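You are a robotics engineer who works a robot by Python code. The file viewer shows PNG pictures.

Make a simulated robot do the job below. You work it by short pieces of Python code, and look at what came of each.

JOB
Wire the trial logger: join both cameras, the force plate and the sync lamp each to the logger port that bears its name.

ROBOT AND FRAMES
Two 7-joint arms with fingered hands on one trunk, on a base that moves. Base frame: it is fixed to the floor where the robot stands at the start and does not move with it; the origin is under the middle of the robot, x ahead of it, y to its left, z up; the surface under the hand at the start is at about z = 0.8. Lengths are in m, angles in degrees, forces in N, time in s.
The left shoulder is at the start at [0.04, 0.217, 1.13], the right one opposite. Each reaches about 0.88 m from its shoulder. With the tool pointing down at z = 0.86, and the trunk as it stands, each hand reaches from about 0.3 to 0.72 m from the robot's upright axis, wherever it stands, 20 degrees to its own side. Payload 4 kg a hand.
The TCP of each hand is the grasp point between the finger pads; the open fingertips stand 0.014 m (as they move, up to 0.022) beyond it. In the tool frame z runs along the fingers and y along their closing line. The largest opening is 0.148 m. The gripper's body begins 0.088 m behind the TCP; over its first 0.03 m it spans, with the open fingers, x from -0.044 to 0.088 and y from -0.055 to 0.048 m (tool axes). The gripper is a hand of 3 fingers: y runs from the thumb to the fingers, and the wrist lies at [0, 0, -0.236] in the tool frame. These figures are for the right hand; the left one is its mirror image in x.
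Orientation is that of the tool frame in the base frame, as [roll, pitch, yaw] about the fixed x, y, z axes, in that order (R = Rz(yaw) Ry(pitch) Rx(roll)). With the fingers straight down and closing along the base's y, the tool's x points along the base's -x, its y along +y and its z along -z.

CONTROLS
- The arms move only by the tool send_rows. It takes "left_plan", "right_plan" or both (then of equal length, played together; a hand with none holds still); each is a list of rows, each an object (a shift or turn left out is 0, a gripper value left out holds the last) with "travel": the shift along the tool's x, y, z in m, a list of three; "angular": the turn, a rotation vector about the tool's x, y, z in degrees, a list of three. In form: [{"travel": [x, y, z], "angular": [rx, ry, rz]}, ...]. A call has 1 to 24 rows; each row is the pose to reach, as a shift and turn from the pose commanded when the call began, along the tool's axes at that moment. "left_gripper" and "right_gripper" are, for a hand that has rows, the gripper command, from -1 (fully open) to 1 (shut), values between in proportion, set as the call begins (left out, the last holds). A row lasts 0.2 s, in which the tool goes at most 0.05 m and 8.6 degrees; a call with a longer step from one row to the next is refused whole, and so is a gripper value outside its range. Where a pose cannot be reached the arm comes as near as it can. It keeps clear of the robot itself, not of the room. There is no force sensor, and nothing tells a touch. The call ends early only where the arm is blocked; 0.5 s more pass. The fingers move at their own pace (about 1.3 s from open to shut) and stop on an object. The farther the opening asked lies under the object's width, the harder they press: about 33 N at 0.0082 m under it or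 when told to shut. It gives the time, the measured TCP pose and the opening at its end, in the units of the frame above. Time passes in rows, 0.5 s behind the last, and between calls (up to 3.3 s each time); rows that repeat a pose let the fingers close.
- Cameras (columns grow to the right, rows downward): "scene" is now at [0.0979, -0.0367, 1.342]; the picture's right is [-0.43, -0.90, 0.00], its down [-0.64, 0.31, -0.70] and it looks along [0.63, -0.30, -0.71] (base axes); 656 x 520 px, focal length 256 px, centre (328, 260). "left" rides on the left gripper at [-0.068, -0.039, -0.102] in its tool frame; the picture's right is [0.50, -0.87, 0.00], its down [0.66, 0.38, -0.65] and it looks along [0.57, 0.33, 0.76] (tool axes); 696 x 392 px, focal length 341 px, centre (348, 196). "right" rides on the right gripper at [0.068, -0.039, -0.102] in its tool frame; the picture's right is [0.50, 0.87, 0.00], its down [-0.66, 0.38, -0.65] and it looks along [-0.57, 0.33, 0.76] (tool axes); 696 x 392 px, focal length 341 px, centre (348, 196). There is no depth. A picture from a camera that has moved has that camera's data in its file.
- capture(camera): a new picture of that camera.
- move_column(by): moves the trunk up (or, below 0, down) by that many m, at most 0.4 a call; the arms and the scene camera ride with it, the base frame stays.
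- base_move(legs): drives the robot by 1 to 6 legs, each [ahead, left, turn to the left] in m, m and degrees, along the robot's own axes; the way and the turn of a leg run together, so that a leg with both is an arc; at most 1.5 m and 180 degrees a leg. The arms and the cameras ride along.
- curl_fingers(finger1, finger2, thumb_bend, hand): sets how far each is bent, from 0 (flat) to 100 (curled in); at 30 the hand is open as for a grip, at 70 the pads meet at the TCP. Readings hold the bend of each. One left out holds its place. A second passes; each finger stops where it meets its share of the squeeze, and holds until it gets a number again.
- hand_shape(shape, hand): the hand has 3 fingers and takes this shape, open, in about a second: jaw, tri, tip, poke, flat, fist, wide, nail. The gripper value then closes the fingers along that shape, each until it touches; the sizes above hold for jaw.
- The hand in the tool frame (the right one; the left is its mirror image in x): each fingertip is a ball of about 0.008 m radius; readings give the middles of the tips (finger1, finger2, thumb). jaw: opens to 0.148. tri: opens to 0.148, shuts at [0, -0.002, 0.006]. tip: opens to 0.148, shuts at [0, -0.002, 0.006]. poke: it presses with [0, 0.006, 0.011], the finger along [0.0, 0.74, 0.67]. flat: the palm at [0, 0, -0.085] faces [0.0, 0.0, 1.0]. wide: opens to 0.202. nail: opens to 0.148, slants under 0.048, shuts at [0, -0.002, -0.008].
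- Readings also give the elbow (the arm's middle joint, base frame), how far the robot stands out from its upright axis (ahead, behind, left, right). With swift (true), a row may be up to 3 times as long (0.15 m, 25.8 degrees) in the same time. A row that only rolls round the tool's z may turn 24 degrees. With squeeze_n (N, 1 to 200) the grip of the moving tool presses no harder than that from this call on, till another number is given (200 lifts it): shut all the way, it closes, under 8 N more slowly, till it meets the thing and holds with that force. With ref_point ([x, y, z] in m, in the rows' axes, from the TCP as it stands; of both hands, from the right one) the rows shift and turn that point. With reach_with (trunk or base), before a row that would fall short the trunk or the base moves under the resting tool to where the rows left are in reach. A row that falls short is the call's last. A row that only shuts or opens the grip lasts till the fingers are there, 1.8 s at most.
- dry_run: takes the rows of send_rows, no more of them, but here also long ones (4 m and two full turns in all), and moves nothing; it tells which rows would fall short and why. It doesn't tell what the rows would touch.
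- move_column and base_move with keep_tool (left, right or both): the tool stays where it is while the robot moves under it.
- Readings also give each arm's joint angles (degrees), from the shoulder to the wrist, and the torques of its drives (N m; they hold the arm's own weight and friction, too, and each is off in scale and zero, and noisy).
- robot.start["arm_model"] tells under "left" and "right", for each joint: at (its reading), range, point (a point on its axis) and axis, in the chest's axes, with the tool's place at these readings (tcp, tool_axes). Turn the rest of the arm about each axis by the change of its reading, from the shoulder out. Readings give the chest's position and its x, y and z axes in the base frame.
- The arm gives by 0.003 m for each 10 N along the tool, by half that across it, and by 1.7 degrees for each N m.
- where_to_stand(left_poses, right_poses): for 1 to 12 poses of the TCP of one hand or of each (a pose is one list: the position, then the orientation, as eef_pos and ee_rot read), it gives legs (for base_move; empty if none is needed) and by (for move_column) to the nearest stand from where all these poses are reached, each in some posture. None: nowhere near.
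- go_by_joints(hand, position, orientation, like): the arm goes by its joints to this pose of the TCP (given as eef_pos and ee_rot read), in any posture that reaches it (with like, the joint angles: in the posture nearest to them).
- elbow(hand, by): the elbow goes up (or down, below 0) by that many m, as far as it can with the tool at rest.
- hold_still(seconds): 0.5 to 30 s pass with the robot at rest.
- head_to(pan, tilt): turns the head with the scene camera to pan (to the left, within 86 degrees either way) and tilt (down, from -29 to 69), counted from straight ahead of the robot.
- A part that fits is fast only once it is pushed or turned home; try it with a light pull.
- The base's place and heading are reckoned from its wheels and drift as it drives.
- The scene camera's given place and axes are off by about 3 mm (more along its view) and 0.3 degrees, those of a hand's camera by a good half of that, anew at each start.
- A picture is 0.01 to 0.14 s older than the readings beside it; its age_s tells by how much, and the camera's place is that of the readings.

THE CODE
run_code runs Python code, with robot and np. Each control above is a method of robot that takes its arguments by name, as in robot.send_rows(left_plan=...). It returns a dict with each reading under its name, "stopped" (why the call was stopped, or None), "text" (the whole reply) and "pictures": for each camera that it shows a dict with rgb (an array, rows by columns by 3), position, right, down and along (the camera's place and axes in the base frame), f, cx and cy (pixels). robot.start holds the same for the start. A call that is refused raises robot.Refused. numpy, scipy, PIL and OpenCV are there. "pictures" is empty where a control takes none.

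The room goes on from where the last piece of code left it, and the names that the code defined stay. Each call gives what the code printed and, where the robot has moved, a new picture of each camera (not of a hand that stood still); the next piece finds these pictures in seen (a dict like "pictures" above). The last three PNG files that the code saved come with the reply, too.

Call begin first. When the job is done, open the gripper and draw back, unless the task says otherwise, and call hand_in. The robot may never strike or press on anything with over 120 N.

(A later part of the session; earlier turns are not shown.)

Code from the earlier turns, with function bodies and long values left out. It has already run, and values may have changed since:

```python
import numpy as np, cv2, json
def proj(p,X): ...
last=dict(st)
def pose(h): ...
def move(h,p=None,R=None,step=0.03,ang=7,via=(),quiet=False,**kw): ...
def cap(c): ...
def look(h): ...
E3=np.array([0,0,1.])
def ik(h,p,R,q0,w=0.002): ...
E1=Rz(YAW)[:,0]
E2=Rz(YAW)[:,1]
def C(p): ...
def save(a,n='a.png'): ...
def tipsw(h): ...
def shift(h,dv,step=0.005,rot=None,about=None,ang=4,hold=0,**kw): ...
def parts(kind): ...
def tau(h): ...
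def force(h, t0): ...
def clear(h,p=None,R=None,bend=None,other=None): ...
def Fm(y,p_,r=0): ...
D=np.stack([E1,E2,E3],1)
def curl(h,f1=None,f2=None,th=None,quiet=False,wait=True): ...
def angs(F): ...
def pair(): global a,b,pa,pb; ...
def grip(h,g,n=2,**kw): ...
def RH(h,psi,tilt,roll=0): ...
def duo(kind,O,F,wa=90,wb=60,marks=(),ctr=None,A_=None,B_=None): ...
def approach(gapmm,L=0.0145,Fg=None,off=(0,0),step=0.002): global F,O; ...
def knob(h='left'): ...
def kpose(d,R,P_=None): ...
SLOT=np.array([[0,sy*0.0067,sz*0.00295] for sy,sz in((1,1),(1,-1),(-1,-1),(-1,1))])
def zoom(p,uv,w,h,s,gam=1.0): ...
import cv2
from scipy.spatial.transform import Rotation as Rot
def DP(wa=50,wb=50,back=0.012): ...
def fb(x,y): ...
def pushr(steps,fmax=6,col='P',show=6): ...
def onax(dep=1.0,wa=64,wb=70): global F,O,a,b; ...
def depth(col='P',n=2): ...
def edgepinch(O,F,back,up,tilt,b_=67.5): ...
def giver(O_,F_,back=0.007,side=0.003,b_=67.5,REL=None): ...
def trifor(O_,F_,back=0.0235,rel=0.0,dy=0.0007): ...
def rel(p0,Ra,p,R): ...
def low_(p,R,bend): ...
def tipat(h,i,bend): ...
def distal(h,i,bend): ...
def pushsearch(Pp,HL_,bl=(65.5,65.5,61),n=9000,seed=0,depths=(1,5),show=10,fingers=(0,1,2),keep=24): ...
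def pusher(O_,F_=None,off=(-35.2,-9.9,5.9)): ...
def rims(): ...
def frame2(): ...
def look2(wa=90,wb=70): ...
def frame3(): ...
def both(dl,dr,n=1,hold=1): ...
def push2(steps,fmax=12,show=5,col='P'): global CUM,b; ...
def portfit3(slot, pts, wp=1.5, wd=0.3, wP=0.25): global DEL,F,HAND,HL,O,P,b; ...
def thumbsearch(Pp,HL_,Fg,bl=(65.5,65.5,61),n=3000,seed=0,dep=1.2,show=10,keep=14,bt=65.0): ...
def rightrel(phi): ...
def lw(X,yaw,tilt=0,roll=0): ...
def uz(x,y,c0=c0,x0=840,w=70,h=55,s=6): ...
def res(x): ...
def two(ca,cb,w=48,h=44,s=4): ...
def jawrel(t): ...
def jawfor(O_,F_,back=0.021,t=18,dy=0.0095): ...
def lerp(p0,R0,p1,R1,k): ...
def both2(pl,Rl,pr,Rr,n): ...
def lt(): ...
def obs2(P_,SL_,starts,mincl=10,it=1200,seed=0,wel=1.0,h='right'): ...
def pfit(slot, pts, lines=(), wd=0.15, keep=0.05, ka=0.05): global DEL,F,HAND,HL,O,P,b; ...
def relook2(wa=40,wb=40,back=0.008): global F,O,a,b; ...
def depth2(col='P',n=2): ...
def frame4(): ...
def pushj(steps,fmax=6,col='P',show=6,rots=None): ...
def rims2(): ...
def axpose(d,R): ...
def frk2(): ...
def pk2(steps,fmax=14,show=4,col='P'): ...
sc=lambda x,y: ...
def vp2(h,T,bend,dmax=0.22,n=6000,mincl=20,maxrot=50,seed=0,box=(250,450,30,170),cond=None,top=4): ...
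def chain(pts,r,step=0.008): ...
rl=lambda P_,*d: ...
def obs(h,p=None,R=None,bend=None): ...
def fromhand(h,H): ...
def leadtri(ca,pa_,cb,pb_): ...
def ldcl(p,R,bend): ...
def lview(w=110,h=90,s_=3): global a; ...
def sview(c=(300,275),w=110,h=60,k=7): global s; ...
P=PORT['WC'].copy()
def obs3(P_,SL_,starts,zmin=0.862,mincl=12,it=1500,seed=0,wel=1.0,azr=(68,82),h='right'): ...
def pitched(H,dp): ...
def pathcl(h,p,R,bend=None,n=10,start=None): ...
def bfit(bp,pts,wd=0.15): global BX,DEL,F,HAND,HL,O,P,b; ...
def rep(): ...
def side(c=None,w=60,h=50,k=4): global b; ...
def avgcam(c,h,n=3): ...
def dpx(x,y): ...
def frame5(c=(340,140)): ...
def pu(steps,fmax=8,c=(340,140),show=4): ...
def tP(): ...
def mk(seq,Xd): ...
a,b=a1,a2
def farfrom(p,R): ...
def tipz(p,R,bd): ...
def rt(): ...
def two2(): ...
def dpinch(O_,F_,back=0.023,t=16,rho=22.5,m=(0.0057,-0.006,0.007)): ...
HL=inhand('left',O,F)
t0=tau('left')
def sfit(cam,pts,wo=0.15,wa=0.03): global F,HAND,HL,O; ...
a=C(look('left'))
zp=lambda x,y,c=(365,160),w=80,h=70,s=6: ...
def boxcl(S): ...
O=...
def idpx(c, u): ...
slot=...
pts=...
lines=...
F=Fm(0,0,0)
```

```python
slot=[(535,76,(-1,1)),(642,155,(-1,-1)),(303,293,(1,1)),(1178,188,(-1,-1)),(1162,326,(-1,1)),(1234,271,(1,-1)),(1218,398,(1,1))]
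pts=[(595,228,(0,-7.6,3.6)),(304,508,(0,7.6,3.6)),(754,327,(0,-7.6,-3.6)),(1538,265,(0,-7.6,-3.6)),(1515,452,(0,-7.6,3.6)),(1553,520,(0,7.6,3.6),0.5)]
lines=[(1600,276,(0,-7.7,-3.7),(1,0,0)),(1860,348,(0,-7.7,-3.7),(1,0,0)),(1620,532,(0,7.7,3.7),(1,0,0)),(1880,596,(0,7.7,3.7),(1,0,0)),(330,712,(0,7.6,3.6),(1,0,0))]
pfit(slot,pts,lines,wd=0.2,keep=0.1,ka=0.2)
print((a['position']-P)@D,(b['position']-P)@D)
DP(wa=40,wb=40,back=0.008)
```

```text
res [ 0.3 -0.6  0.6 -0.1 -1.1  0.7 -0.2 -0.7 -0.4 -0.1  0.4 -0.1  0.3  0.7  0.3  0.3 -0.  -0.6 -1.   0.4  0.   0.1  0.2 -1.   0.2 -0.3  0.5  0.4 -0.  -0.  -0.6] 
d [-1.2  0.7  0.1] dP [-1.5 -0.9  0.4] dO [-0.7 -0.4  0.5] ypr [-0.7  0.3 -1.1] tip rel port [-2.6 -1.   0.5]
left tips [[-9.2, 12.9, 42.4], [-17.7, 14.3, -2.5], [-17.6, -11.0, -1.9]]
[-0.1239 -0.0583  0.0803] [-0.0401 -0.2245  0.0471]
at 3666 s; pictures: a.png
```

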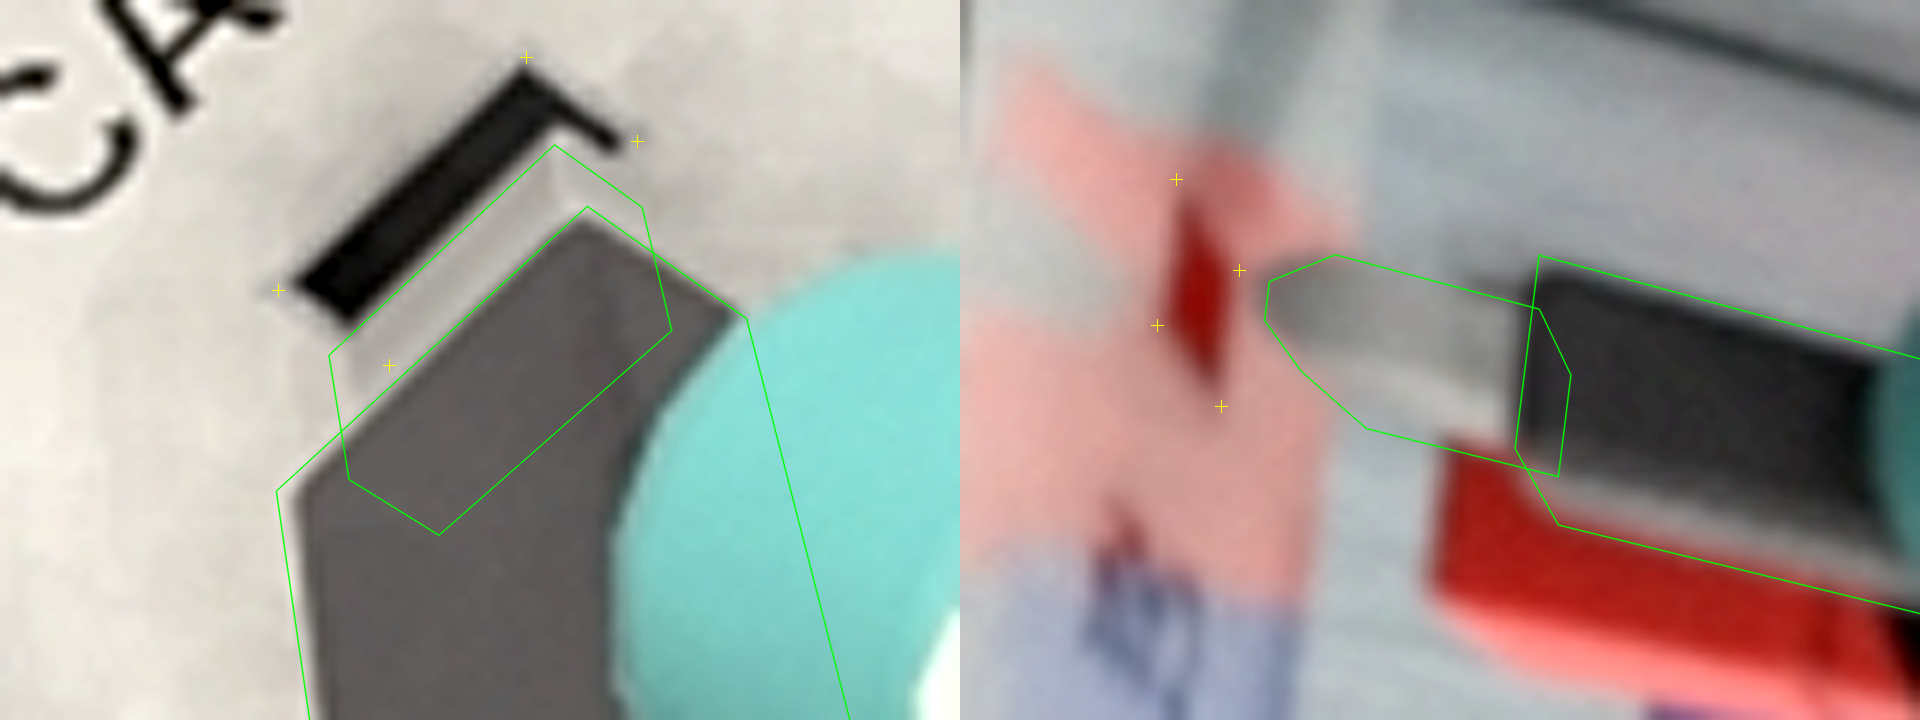

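```python
def depth3(n=2,L=9.8):
    im=np.mean([cap('right')['rgb'].astype(np.float32) for _ in range(n)],0)
    gs=np.arange(-14,2.0,0.05); vals=[]
    for z_ in (-1.5,0,1.5):
        U=np.array([proj(b,P+E1*g_*1e-3-E2*0.0077+E3*z_*1e-3) for g_ in gs])-0.5
        s_=cv2.remap(im,U[:,0].astype(np.float32)[None],U[:,1].astype(np.float32)[None],cv2.INTER_LINEAR)[0].max(1)
        k0=int(np.argmin(np.convolve(s_[:200],np.ones(20)/20,'valid')))+10
        lo=s_[k0]
        k_=next((k for k in range(k0,len(s_)) if s_[k]>lo+28),len(s_)-1)
        vals.append(gs[k_])
    return round(float(np.median(vals))+L,1)
def pu3(steps,fmax=8,c=(355,115),show=4):
    ims=[]
    for d_ in steps:
        shift('left',D@np.array(d_,float)*1e-3,step=0.0015,hold=1);ims.append(frame5(c));F_=force('left',t0)
        print('depth',depth3(),'F',np.round(F_,1),np.round(np.array(last['left_fingertips'])[1:]*1e3,1).tolist())
        if np.linalg.norm(F_)>fmax or last.get('stopped'): break
    save(np.hstack(ims[-show:]),'a.png')
t0=tau('left');print(depth3())
pu3([(1.0,1.1,-0.4),(1.0,0,0)],fmax=4)
```

```text
-1.7
depth -0.7 F [ 0.9 -0.1 -0.1] [[8.2, 8.5, 8.3], [0.1, -15.4, 6.4]]
depth -0.8 F [-1.3 -0.3  0.2] [[8.2, 8.5, 8.3], [0.1, -15.4, 6.4]]
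at 3668 s; pictures: scene, a.png
```

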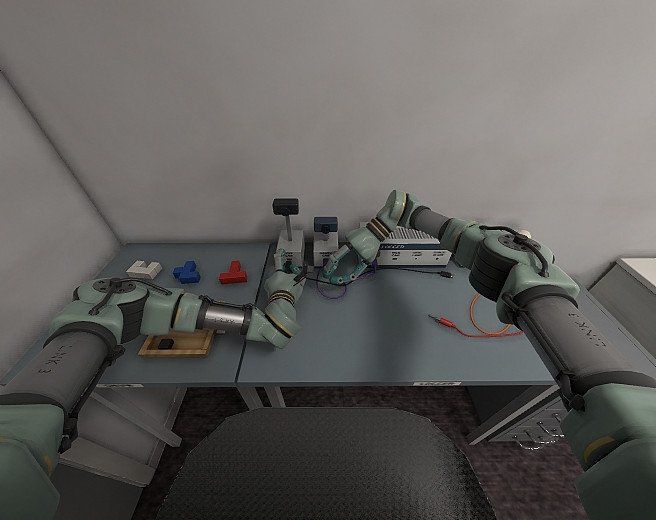

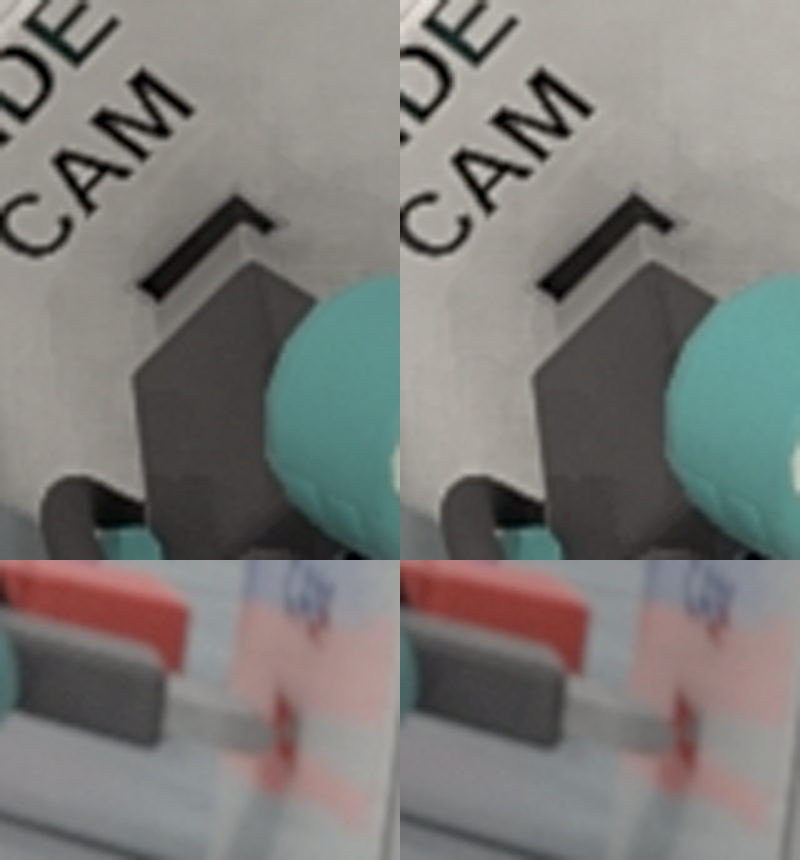

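```python
pu3([(1.0,0.2,0),(1.0,0,0),(1.0,0,0),(1.0,0,0)],fmax=5.5)
```

```text
depth 1.2 F [-1.  -0.1 -0.1] [[9.1, 9.6, 7.7], [0.2, -16.1, 5.0]]
depth 1.7 F [-1.5 -0.2 -0.2] [[9.1, 9.6, 7.7], [0.2, -16.1, 5.0]]
depth 2.1 F [-3.6 -0.2  0.5] [[9.1, 9.6, 7.7], [0.2, -16.1, 5.0]]
depth 2.9 F [-3.7 -0.2  0.3] [[9.1, 9.6, 7.7], [0.2, -16.1, 5.0]]
at 3672 s; pictures: scene, left, a.png
```

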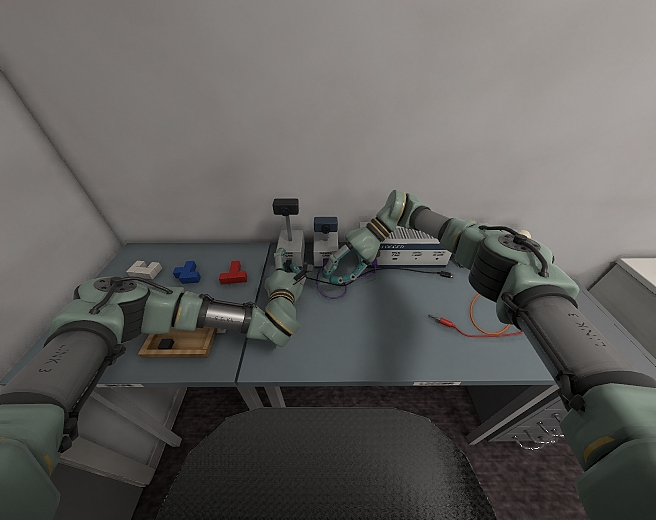

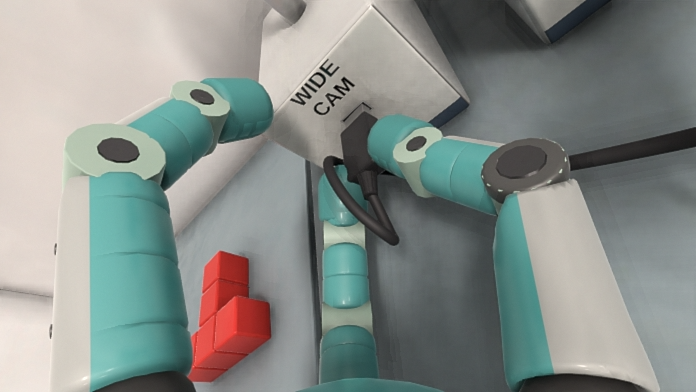

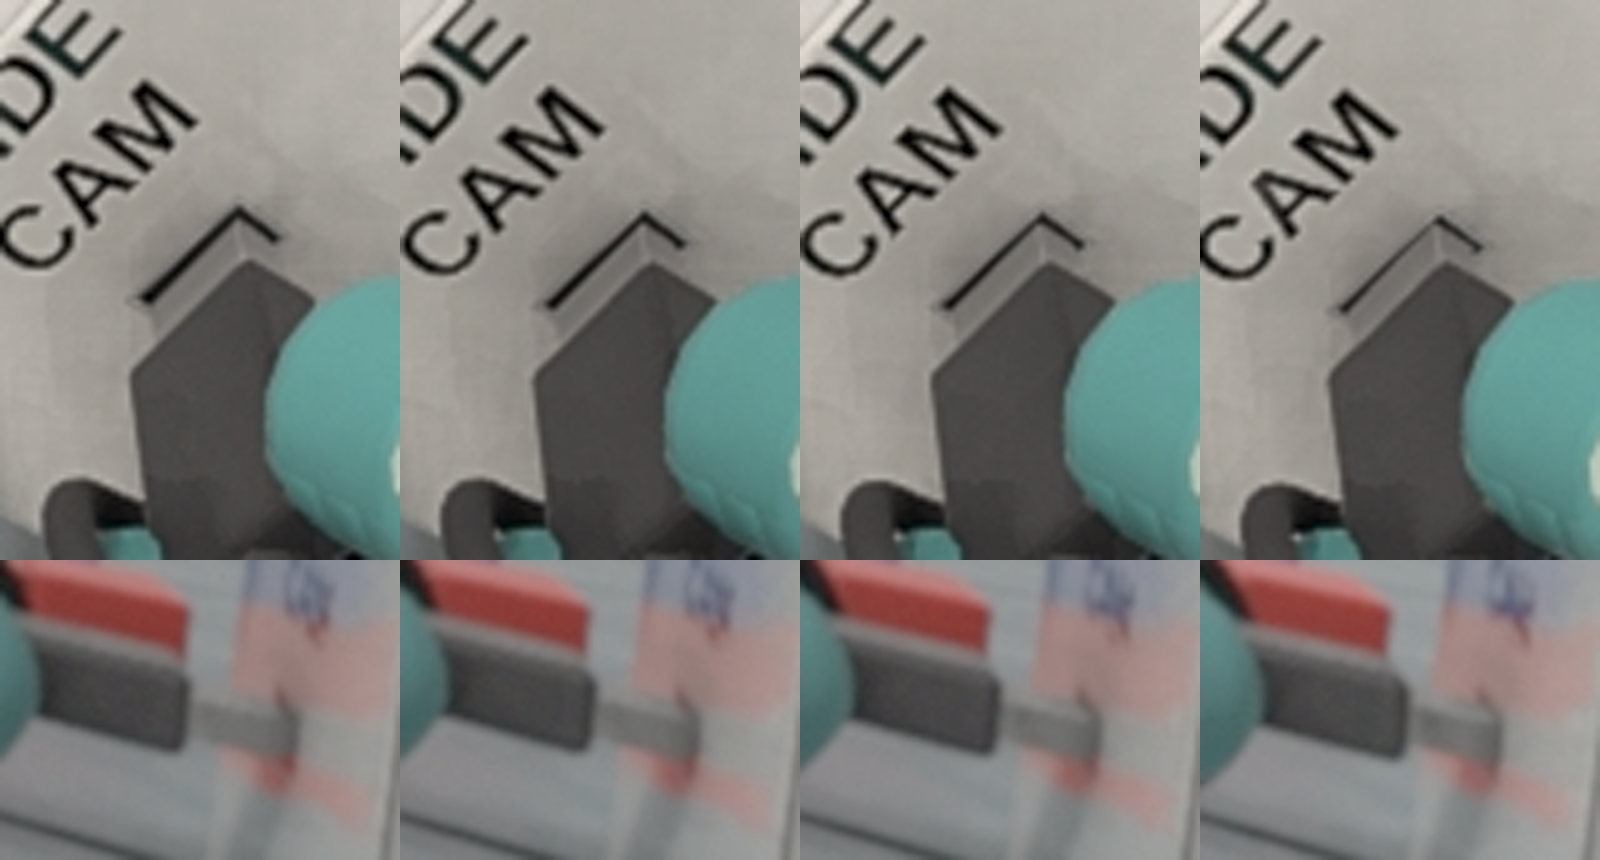

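```python
pu3([(0.9,0,0),(0.9,0,0),(0.9,0,0)],fmax=6.5)
```

```text
depth 3.7 F [-5.2  0.5  0.1] [[9.1, 9.6, 7.7], [0.4, -15.4, 5.0]]
depth 4.1 F [-3.1  0.4 -0.5] [[9.1, 9.6, 7.7], [0.4, -15.4, 5.0]]
depth 4.2 F [-6.3  0.3  0.3] [[9.1, 9.6, 7.7], [0.4, -15.4, 5.0]]
at 3675 s; pictures: scene, a.png
```

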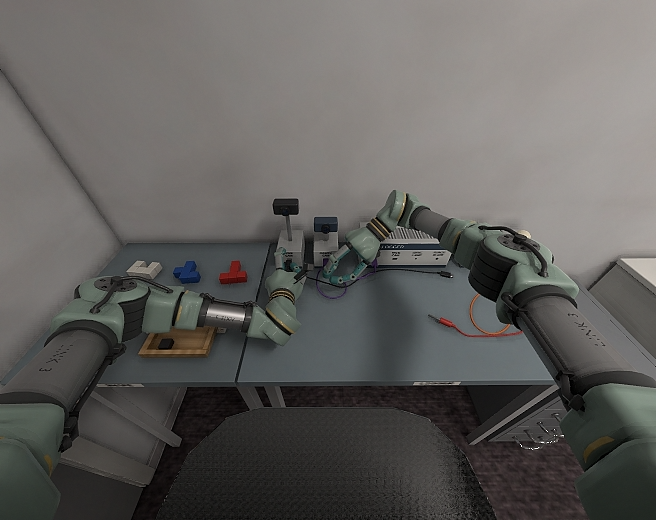

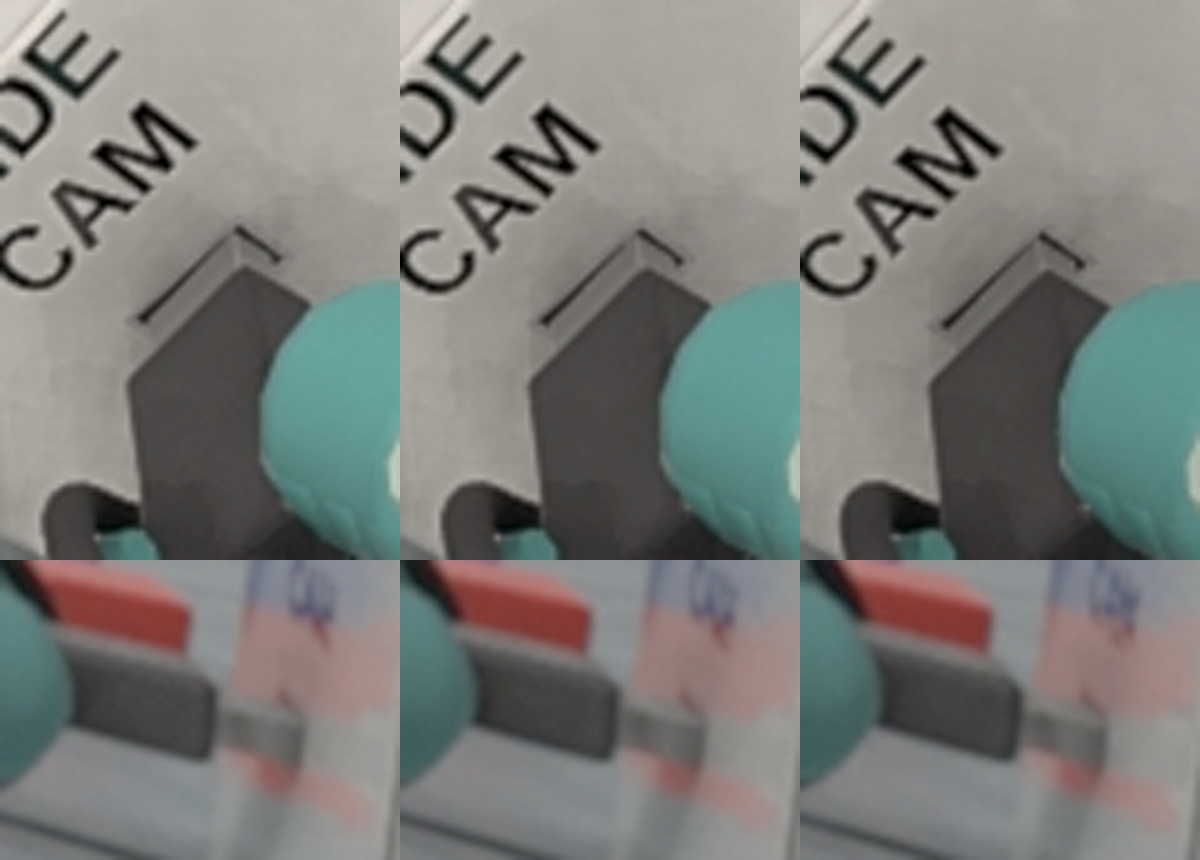

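```python
pu3([(0.8,0,0),(0.8,0,0)],fmax=7.5)
```

```text
depth 4.1 F [-7.  -0.7  0.2] [[8.9, 11.0, 8.0], [0.4, -15.4, 5.0]]
depth 4.4 F [-6.3 -0.8 -0.3] [[8.9, 11.0, 8.0], [0.4, -15.4, 5.0]]
at 3677 s; pictures: scene, a.png
```

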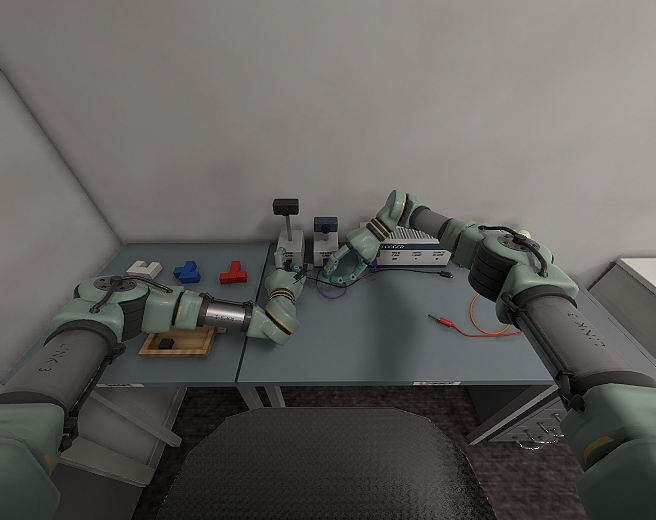

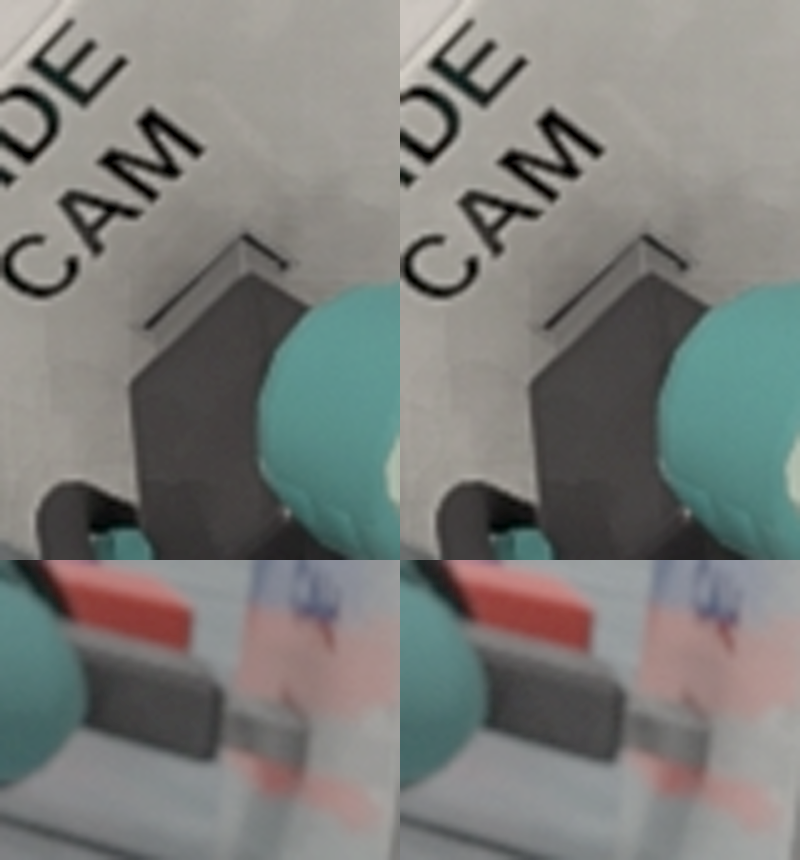

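```python
ims=[]
shift('left',-E1*0.0015,step=0.0015,hold=1);print(depth3(),np.round(force('left',t0),1));ims.append(frame5((355,135)))
print(last['left_bend'])
curl('left',None,64.5,62);print(depth3(),np.round(force('left',t0),1));ims.append(frame5((355,135)))
curl('left',None,62,59);print(depth3(),np.round(force('left',t0),1));ims.append(frame5((355,135)))
save(np.hstack(ims),'a.png')
```

```text
4.1 [-5.2 -0.7 -0.5]
[52.0, 67.0, 65.0]
bend [52.0, 64.0, 62.0] tips [[-35.8, 20.9, 6.7], [17.7, 10.4, 6.2], [0.5, -24.0, 6.5]]
6.2 [-1.2 -0.   0.5]
bend [52.0, 62.0, 59.0] tips [[-35.8, 20.9, 6.7], [20.4, 11.8, 6.5], [0.0, -28.1, 6.2]]
3.7 [1.3 0.1 0.2]
at 3683 s; pictures: scene, left, a.png
```

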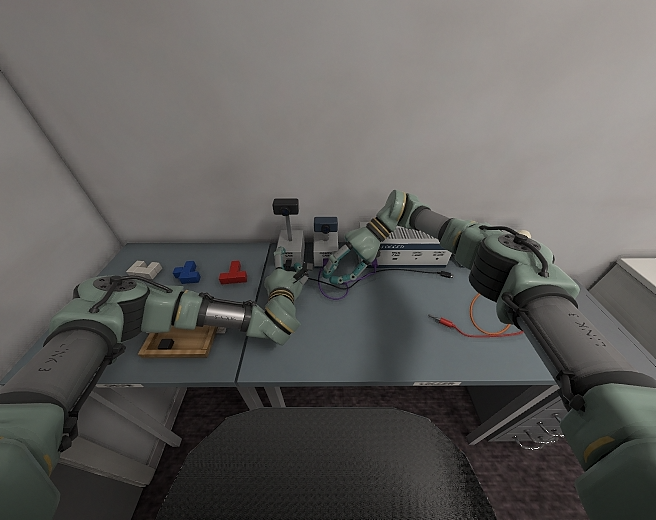

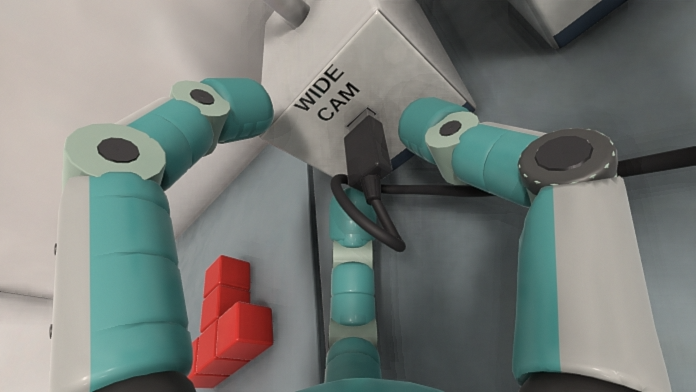

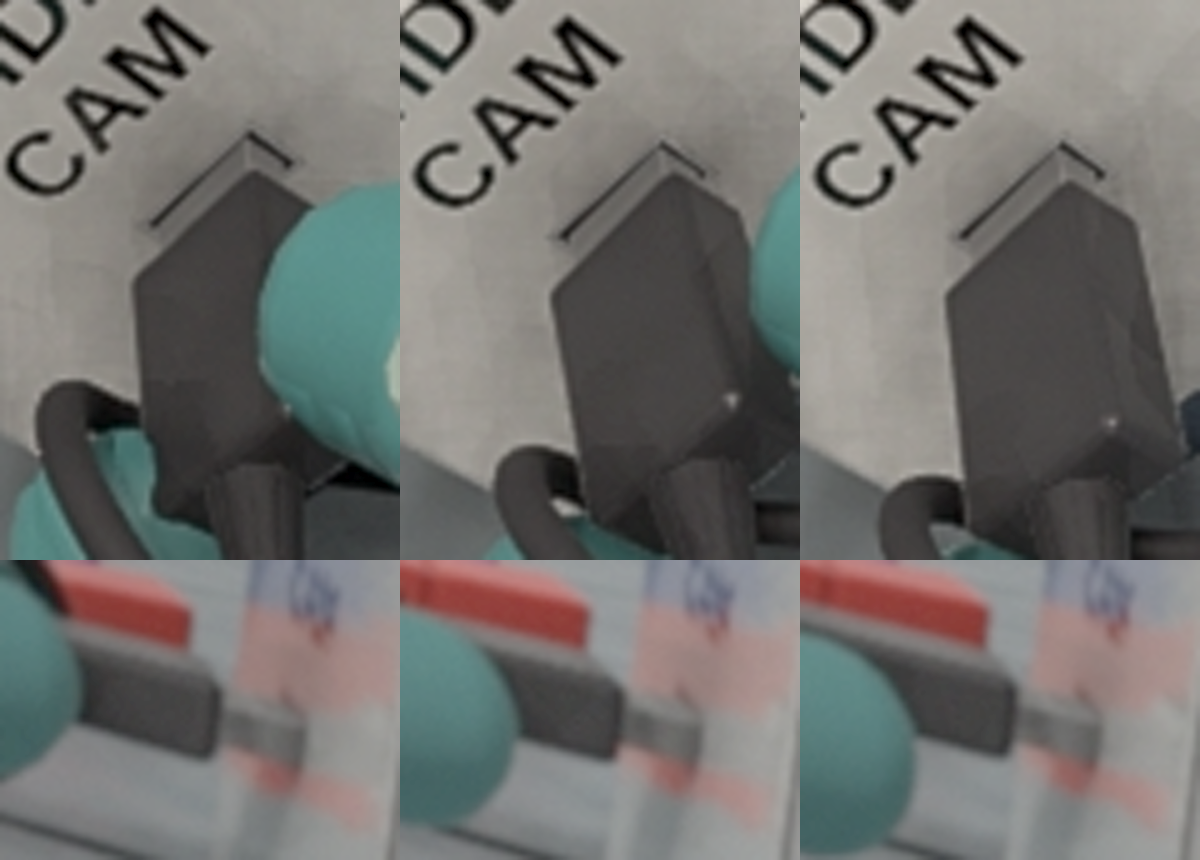

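```python
ims=[]
for d_ in [(-8,0,0),(-10,1,-1),(-12,2,0),(-15,0,2)]:
    shift('left',D@np.array(d_)*1e-3,step=0.003)
    l_=C(look('left'));r_=cap('right')
    ims.append(np.vstack([zoom(l_,(375,170),70,90,3,gam=0.8),zoom(r_,(150,70),105,60,2,gam=0.7)[::-1,::-1]]))
    print(depth3(),np.round(force('left',t0),1))
save(np.hstack(ims),'a.png')
```

```text
6.4 [-1.2  0.   0.4]
6.1 [0.7 0.2 0. ]
6.2 [1.8 0.1 0.2]
6.0 [ 2.1  0.4 -0.3]
at 3690 s; pictures: scene, left, a.png
```

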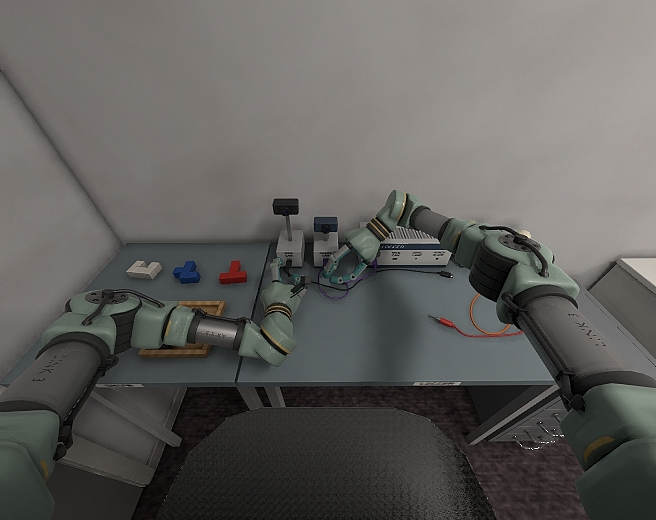

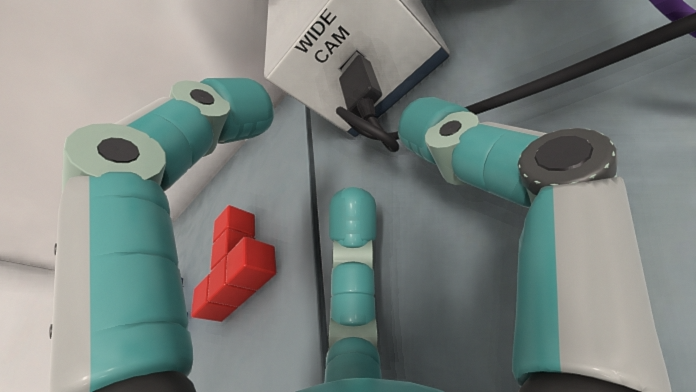

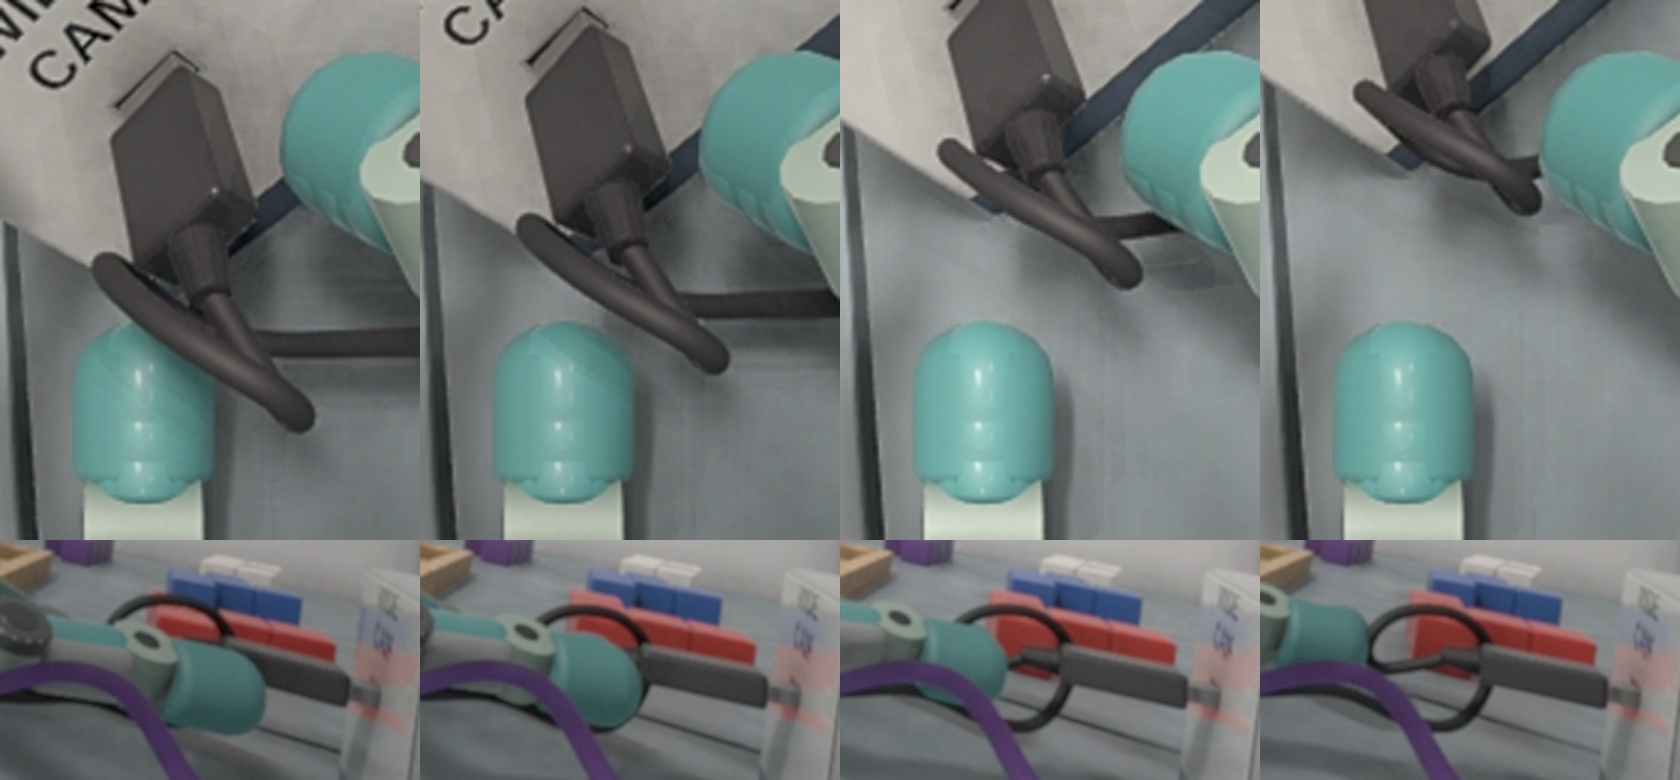

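```python
shift('left',D@np.array((-35,0,6))*1e-3,step=0.006)
shift('left',D@np.array((-15,0,30))*1e-3,step=0.008)
Rk=RH('left',0,13);print(np.round(Rk.T@D,2),np.round(pose('left')[1].T@D,2))
grip('left',1.0,n=8,squeeze_n=33);kt=np.array(last['left_fingertips']).mean(0);print(kt,last['left_bend'],np.round((knob()-P)@D*1e3,1))
for d_ in [(-95,0,25),(-80,0,0),(-45,0,0)]:
    print(clear('left',kpose(d_,Rk),Rk),ik('left',kpose(d_,Rk),Rk,np.array(last['left_joint angles'])))
```

```text
[[ 0.   -1.    0.  ]
 [-0.22 -0.   -0.97]
 [ 0.97  0.   -0.22]] [[-0.22  0.28 -0.93]
 [ 0.01  0.96  0.29]
 [ 0.97  0.06 -0.22]]
g 1.0 width 0.0001 bend [68.0, 70.0, 70.0] tips [[-9.0, 5.0, 6.6], [5.1, 4.9, 6.8], [0.2, -6.8, 7.3]]
[-0.0012  0.001   0.0069] [68.0, 70.0, 70.0] [-114.6    8.    42.2]
{'desk': 45, 'WC': 95, 'other': 70} (array([ 31.9332,  26.9671, -59.9864, 118.0697,  -1.791 , -89.5393, -85.6657]), np.float64(4.988455650106824e-05), np.float64(25.930266216972157))
{'desk': 20, 'WC': 80, 'other': 77} (array([ 32.3581,  26.788 , -61.7411, 112.0406,  -5.5787, -84.1236, -83.49  ]), np.float64(2.7739046652838114e-05), np.float64(31.95943077260135))
{'desk': 20, 'WC': 45, 'other': 71} (array([ 37.4916,  26.2189, -63.8046, 105.3622,  -4.3881, -80.2288, -81.9066]), np.float64(1.4917168173693644e-05), np.float64(38.637805178249096))
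at 3695 s; pictures: scene, left
```

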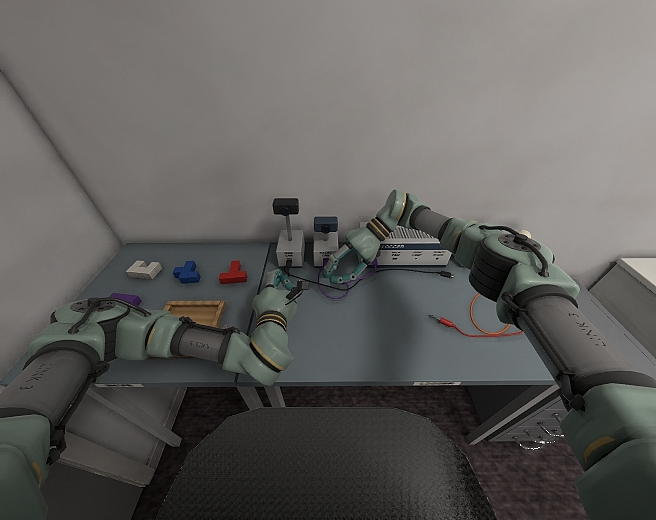

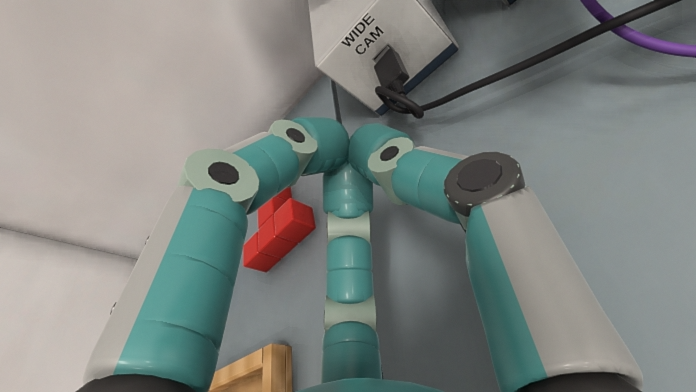

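```python
Rc=pose('left')[1];zt=D@np.array([0.975,0,-0.222]);zt/=np.linalg.norm(zt)
ax=np.cross(Rc[:,2],zt);Rk=Rot.from_rotvec(ax).as_matrix()@Rc
for d_ in [(-95,0,25),(-85,0,0),(-65,0,0),(-45,0,0)]:
    print(clear('left',kpose(d_,Rk),Rk))
move('left',kpose((-90,0,20),Rk),Rk,step=0.008)
move('left',kpose((-84,0,0),Rk),Rk,step=0.005)
pair();duo('U',P-E1*0.0057,D,wa=60,wb=80,marks=list(P+SLOT@D.T)+list(tipsw('left')),ctr=P-E1*0.035)
```

```text
{'desk': 35, 'WC': 93, 'other': 65}
{'desk': 10, 'WC': 83, 'other': 61}
{'desk': 10, 'WC': 63, 'other': 45}
{'desk': 10, 'WC': 43, 'other': 32}
left at [0.6189 0.1431 0.8622] err mm [-0.1 -0.5 -0.9] deg [ 0.1 -0.3 -0.2] q [68.0, 30.4, -109.1, 116.9, 17.1, -110.9, -143.7]
left at [0.625  0.1427 0.841 ] err mm [ 0.1 -0.4 -2.1] deg [-0.5  0.1 -0.2] q [67.2, 29.7, -110.5, 113.4, 14.8, -107.7, -142.5]
at 3699 s; pictures: scene, left, a.png
```

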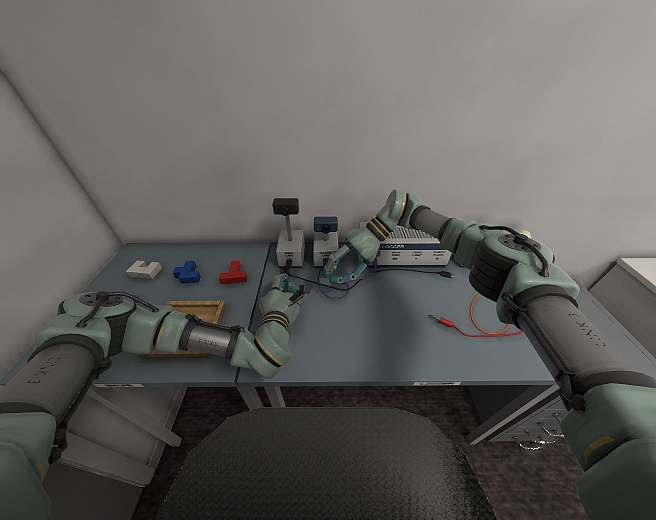

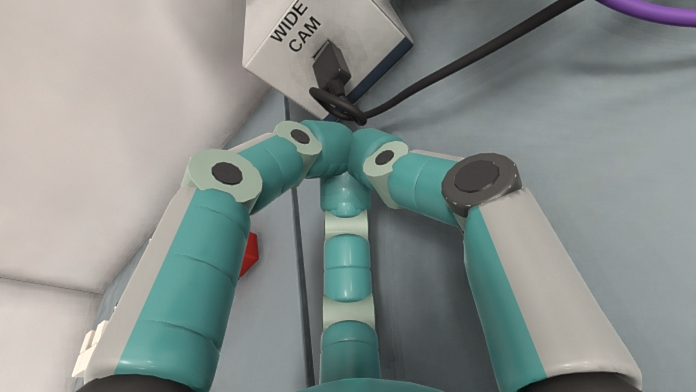

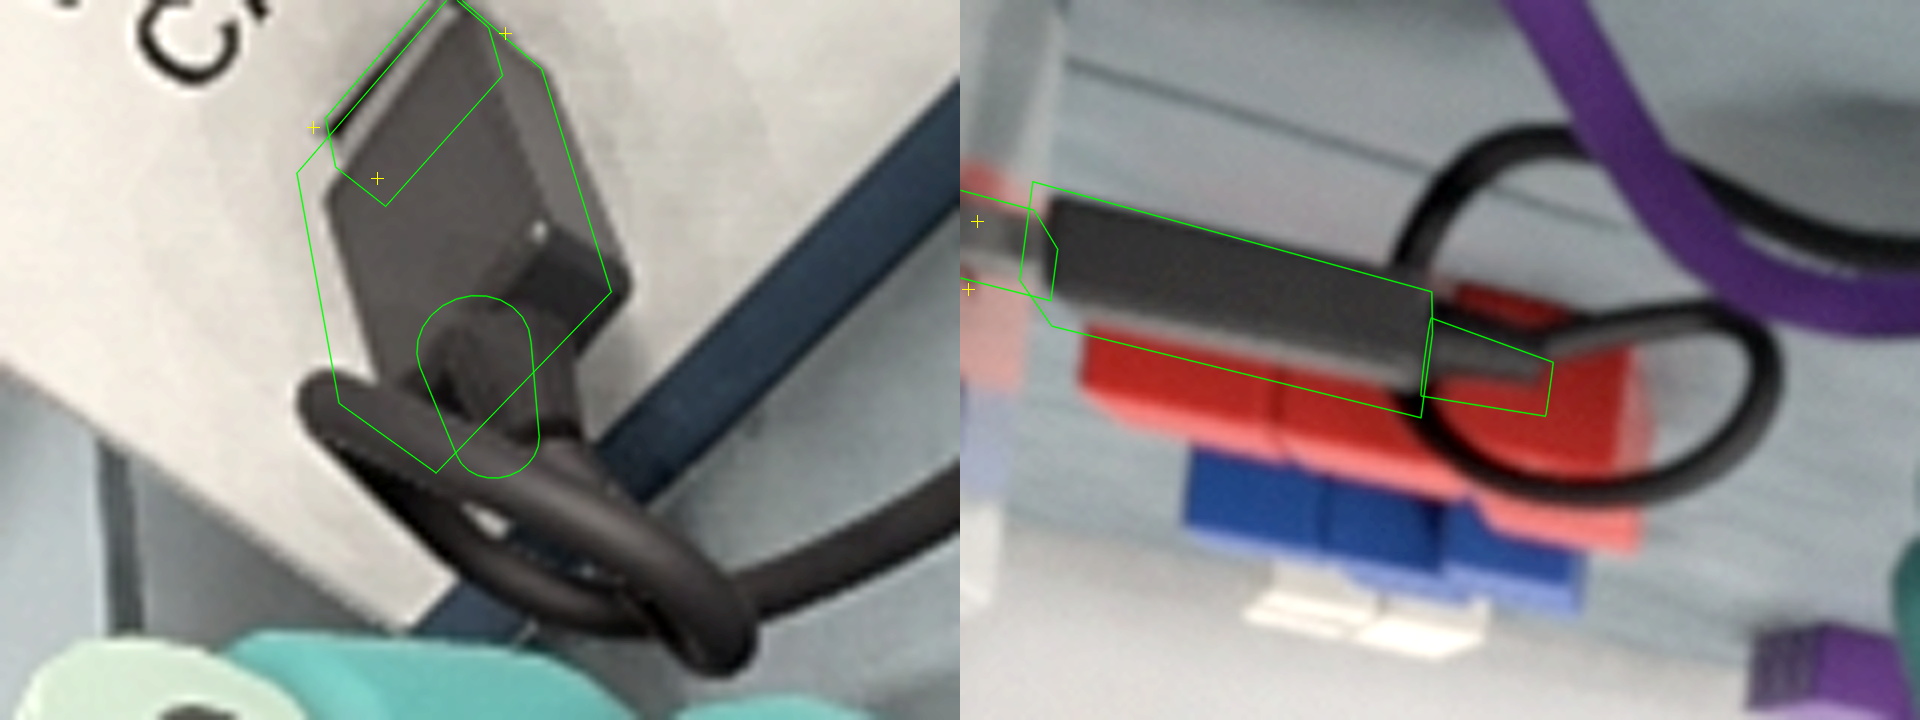

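```python
O=P-E1*0.006;F=D.copy()
duo('U',O,F,wa=60,wb=80,marks=list(P+SLOT@D.T)+list(tipsw('left')),ctr=P-E1*0.020)
```

```text
at 3699 s; pictures: a.png
```

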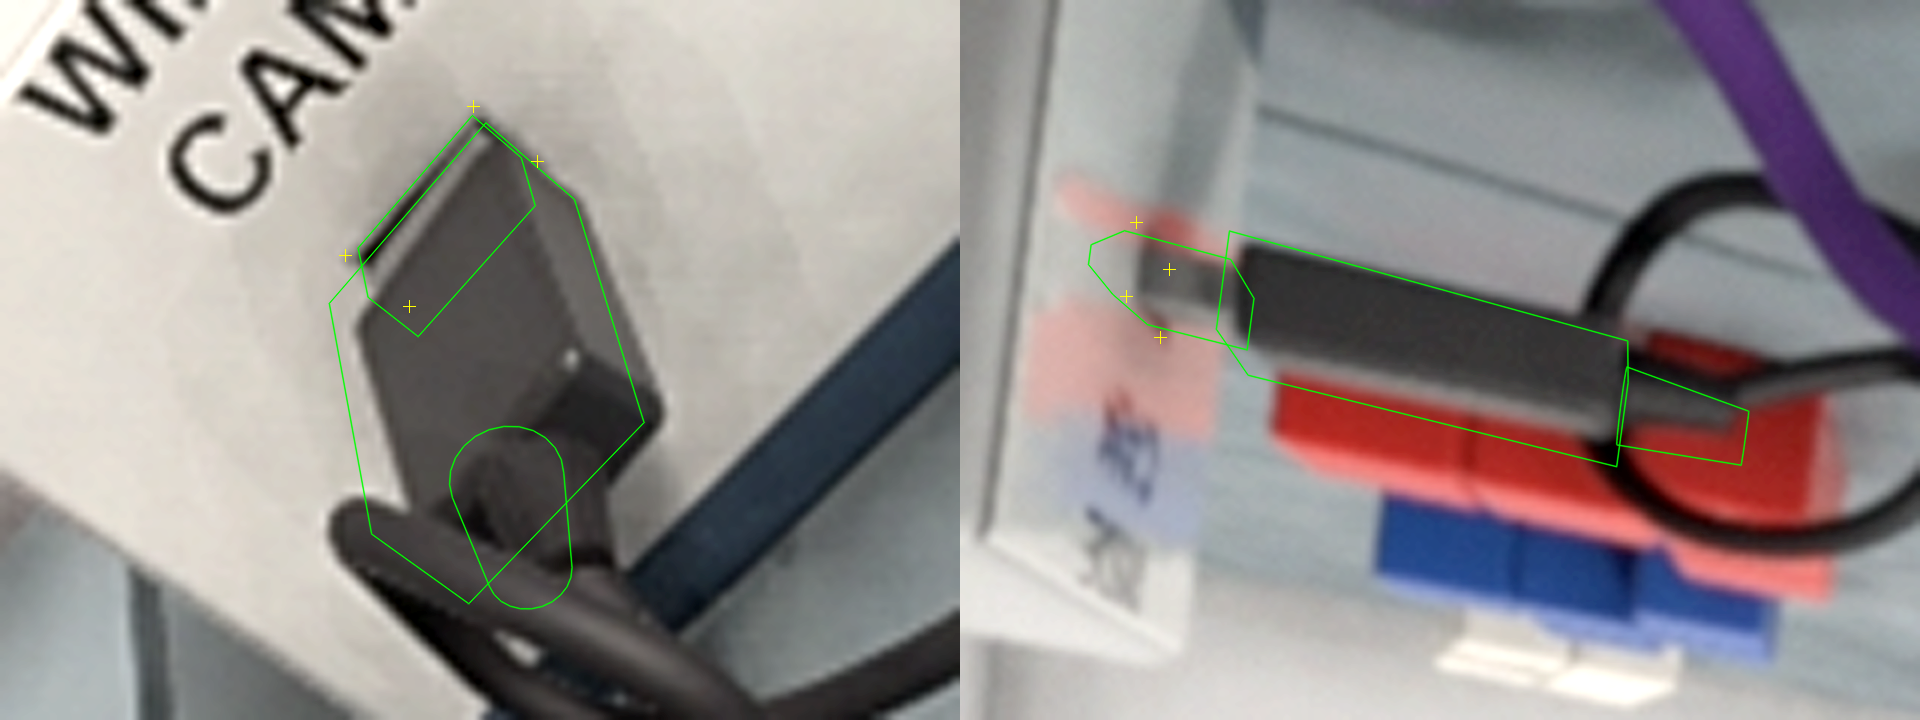

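```python
slot=[(482,115,(-1,1)),(356,262,(1,1)),(1138,306,(-1,1)),(1146,228,(-1,-1)),(1166,342,(1,1))]
pts=[(496,140,(0,-7.6,3.6)),(357,325,(0,7.6,3.6)),(580,205,(0,-7.6,-3.6)),(574,357,(-28,-7.4,3.4)),(666,412,(-28,-7.6,-3.6)),(575,565,(-38,0,0),0.7),(1244,240,(0,-7.6,-3.6)),(1237,335,(0,-7.6,3.6)),(1630,340,(-28,-7.6,-3.6)),(1738,404,(-38,0,0))]
HLk=HL
pfit(slot,pts,wd=0.3,keep=0.05,ka=0.03)
T_=O-F[:,0]*0.038;print('relief end',np.round((T_-P)@D*1e3,1),'knob',np.round((knob()-P)@D*1e3,1))
duo('U',O,F,wa=60,wb=80,marks=list(P+SLOT@D.T)+list(tipsw('left')),ctr=P-E1*0.020)
```

```text
res [-0.5 -0.2 -0.4 -0.4 -0.1 -0.9  0.1  0.3  0.5 -0.2 -0.4  0.2  0.8 -0.1 -0.5 -0.7  0.4  0.4  0.1  0.3  0.4  0.6 -0.8  0.5 -0.6 -0.6 -0.6 -0.8  1.6  2. ] 
d [ 2.7 -5.8 -0.9] dP [ 3.7  1.1 -2.1] dO [ 3.   0.7 -2.8] ypr [ 2.1  1.9 -5.3] tip rel port [ 2.8 -0.  -0.4]
left tips [[-81.4, 1.5, 10.2], [-82.4, 6.5, 1.8], [-83.5, -1.7, 1.1]]
relief end [-44.6  -1.8  -2. ] knob [-89.2  -0.9   0.7]
at 3699 s; pictures: a.png
```

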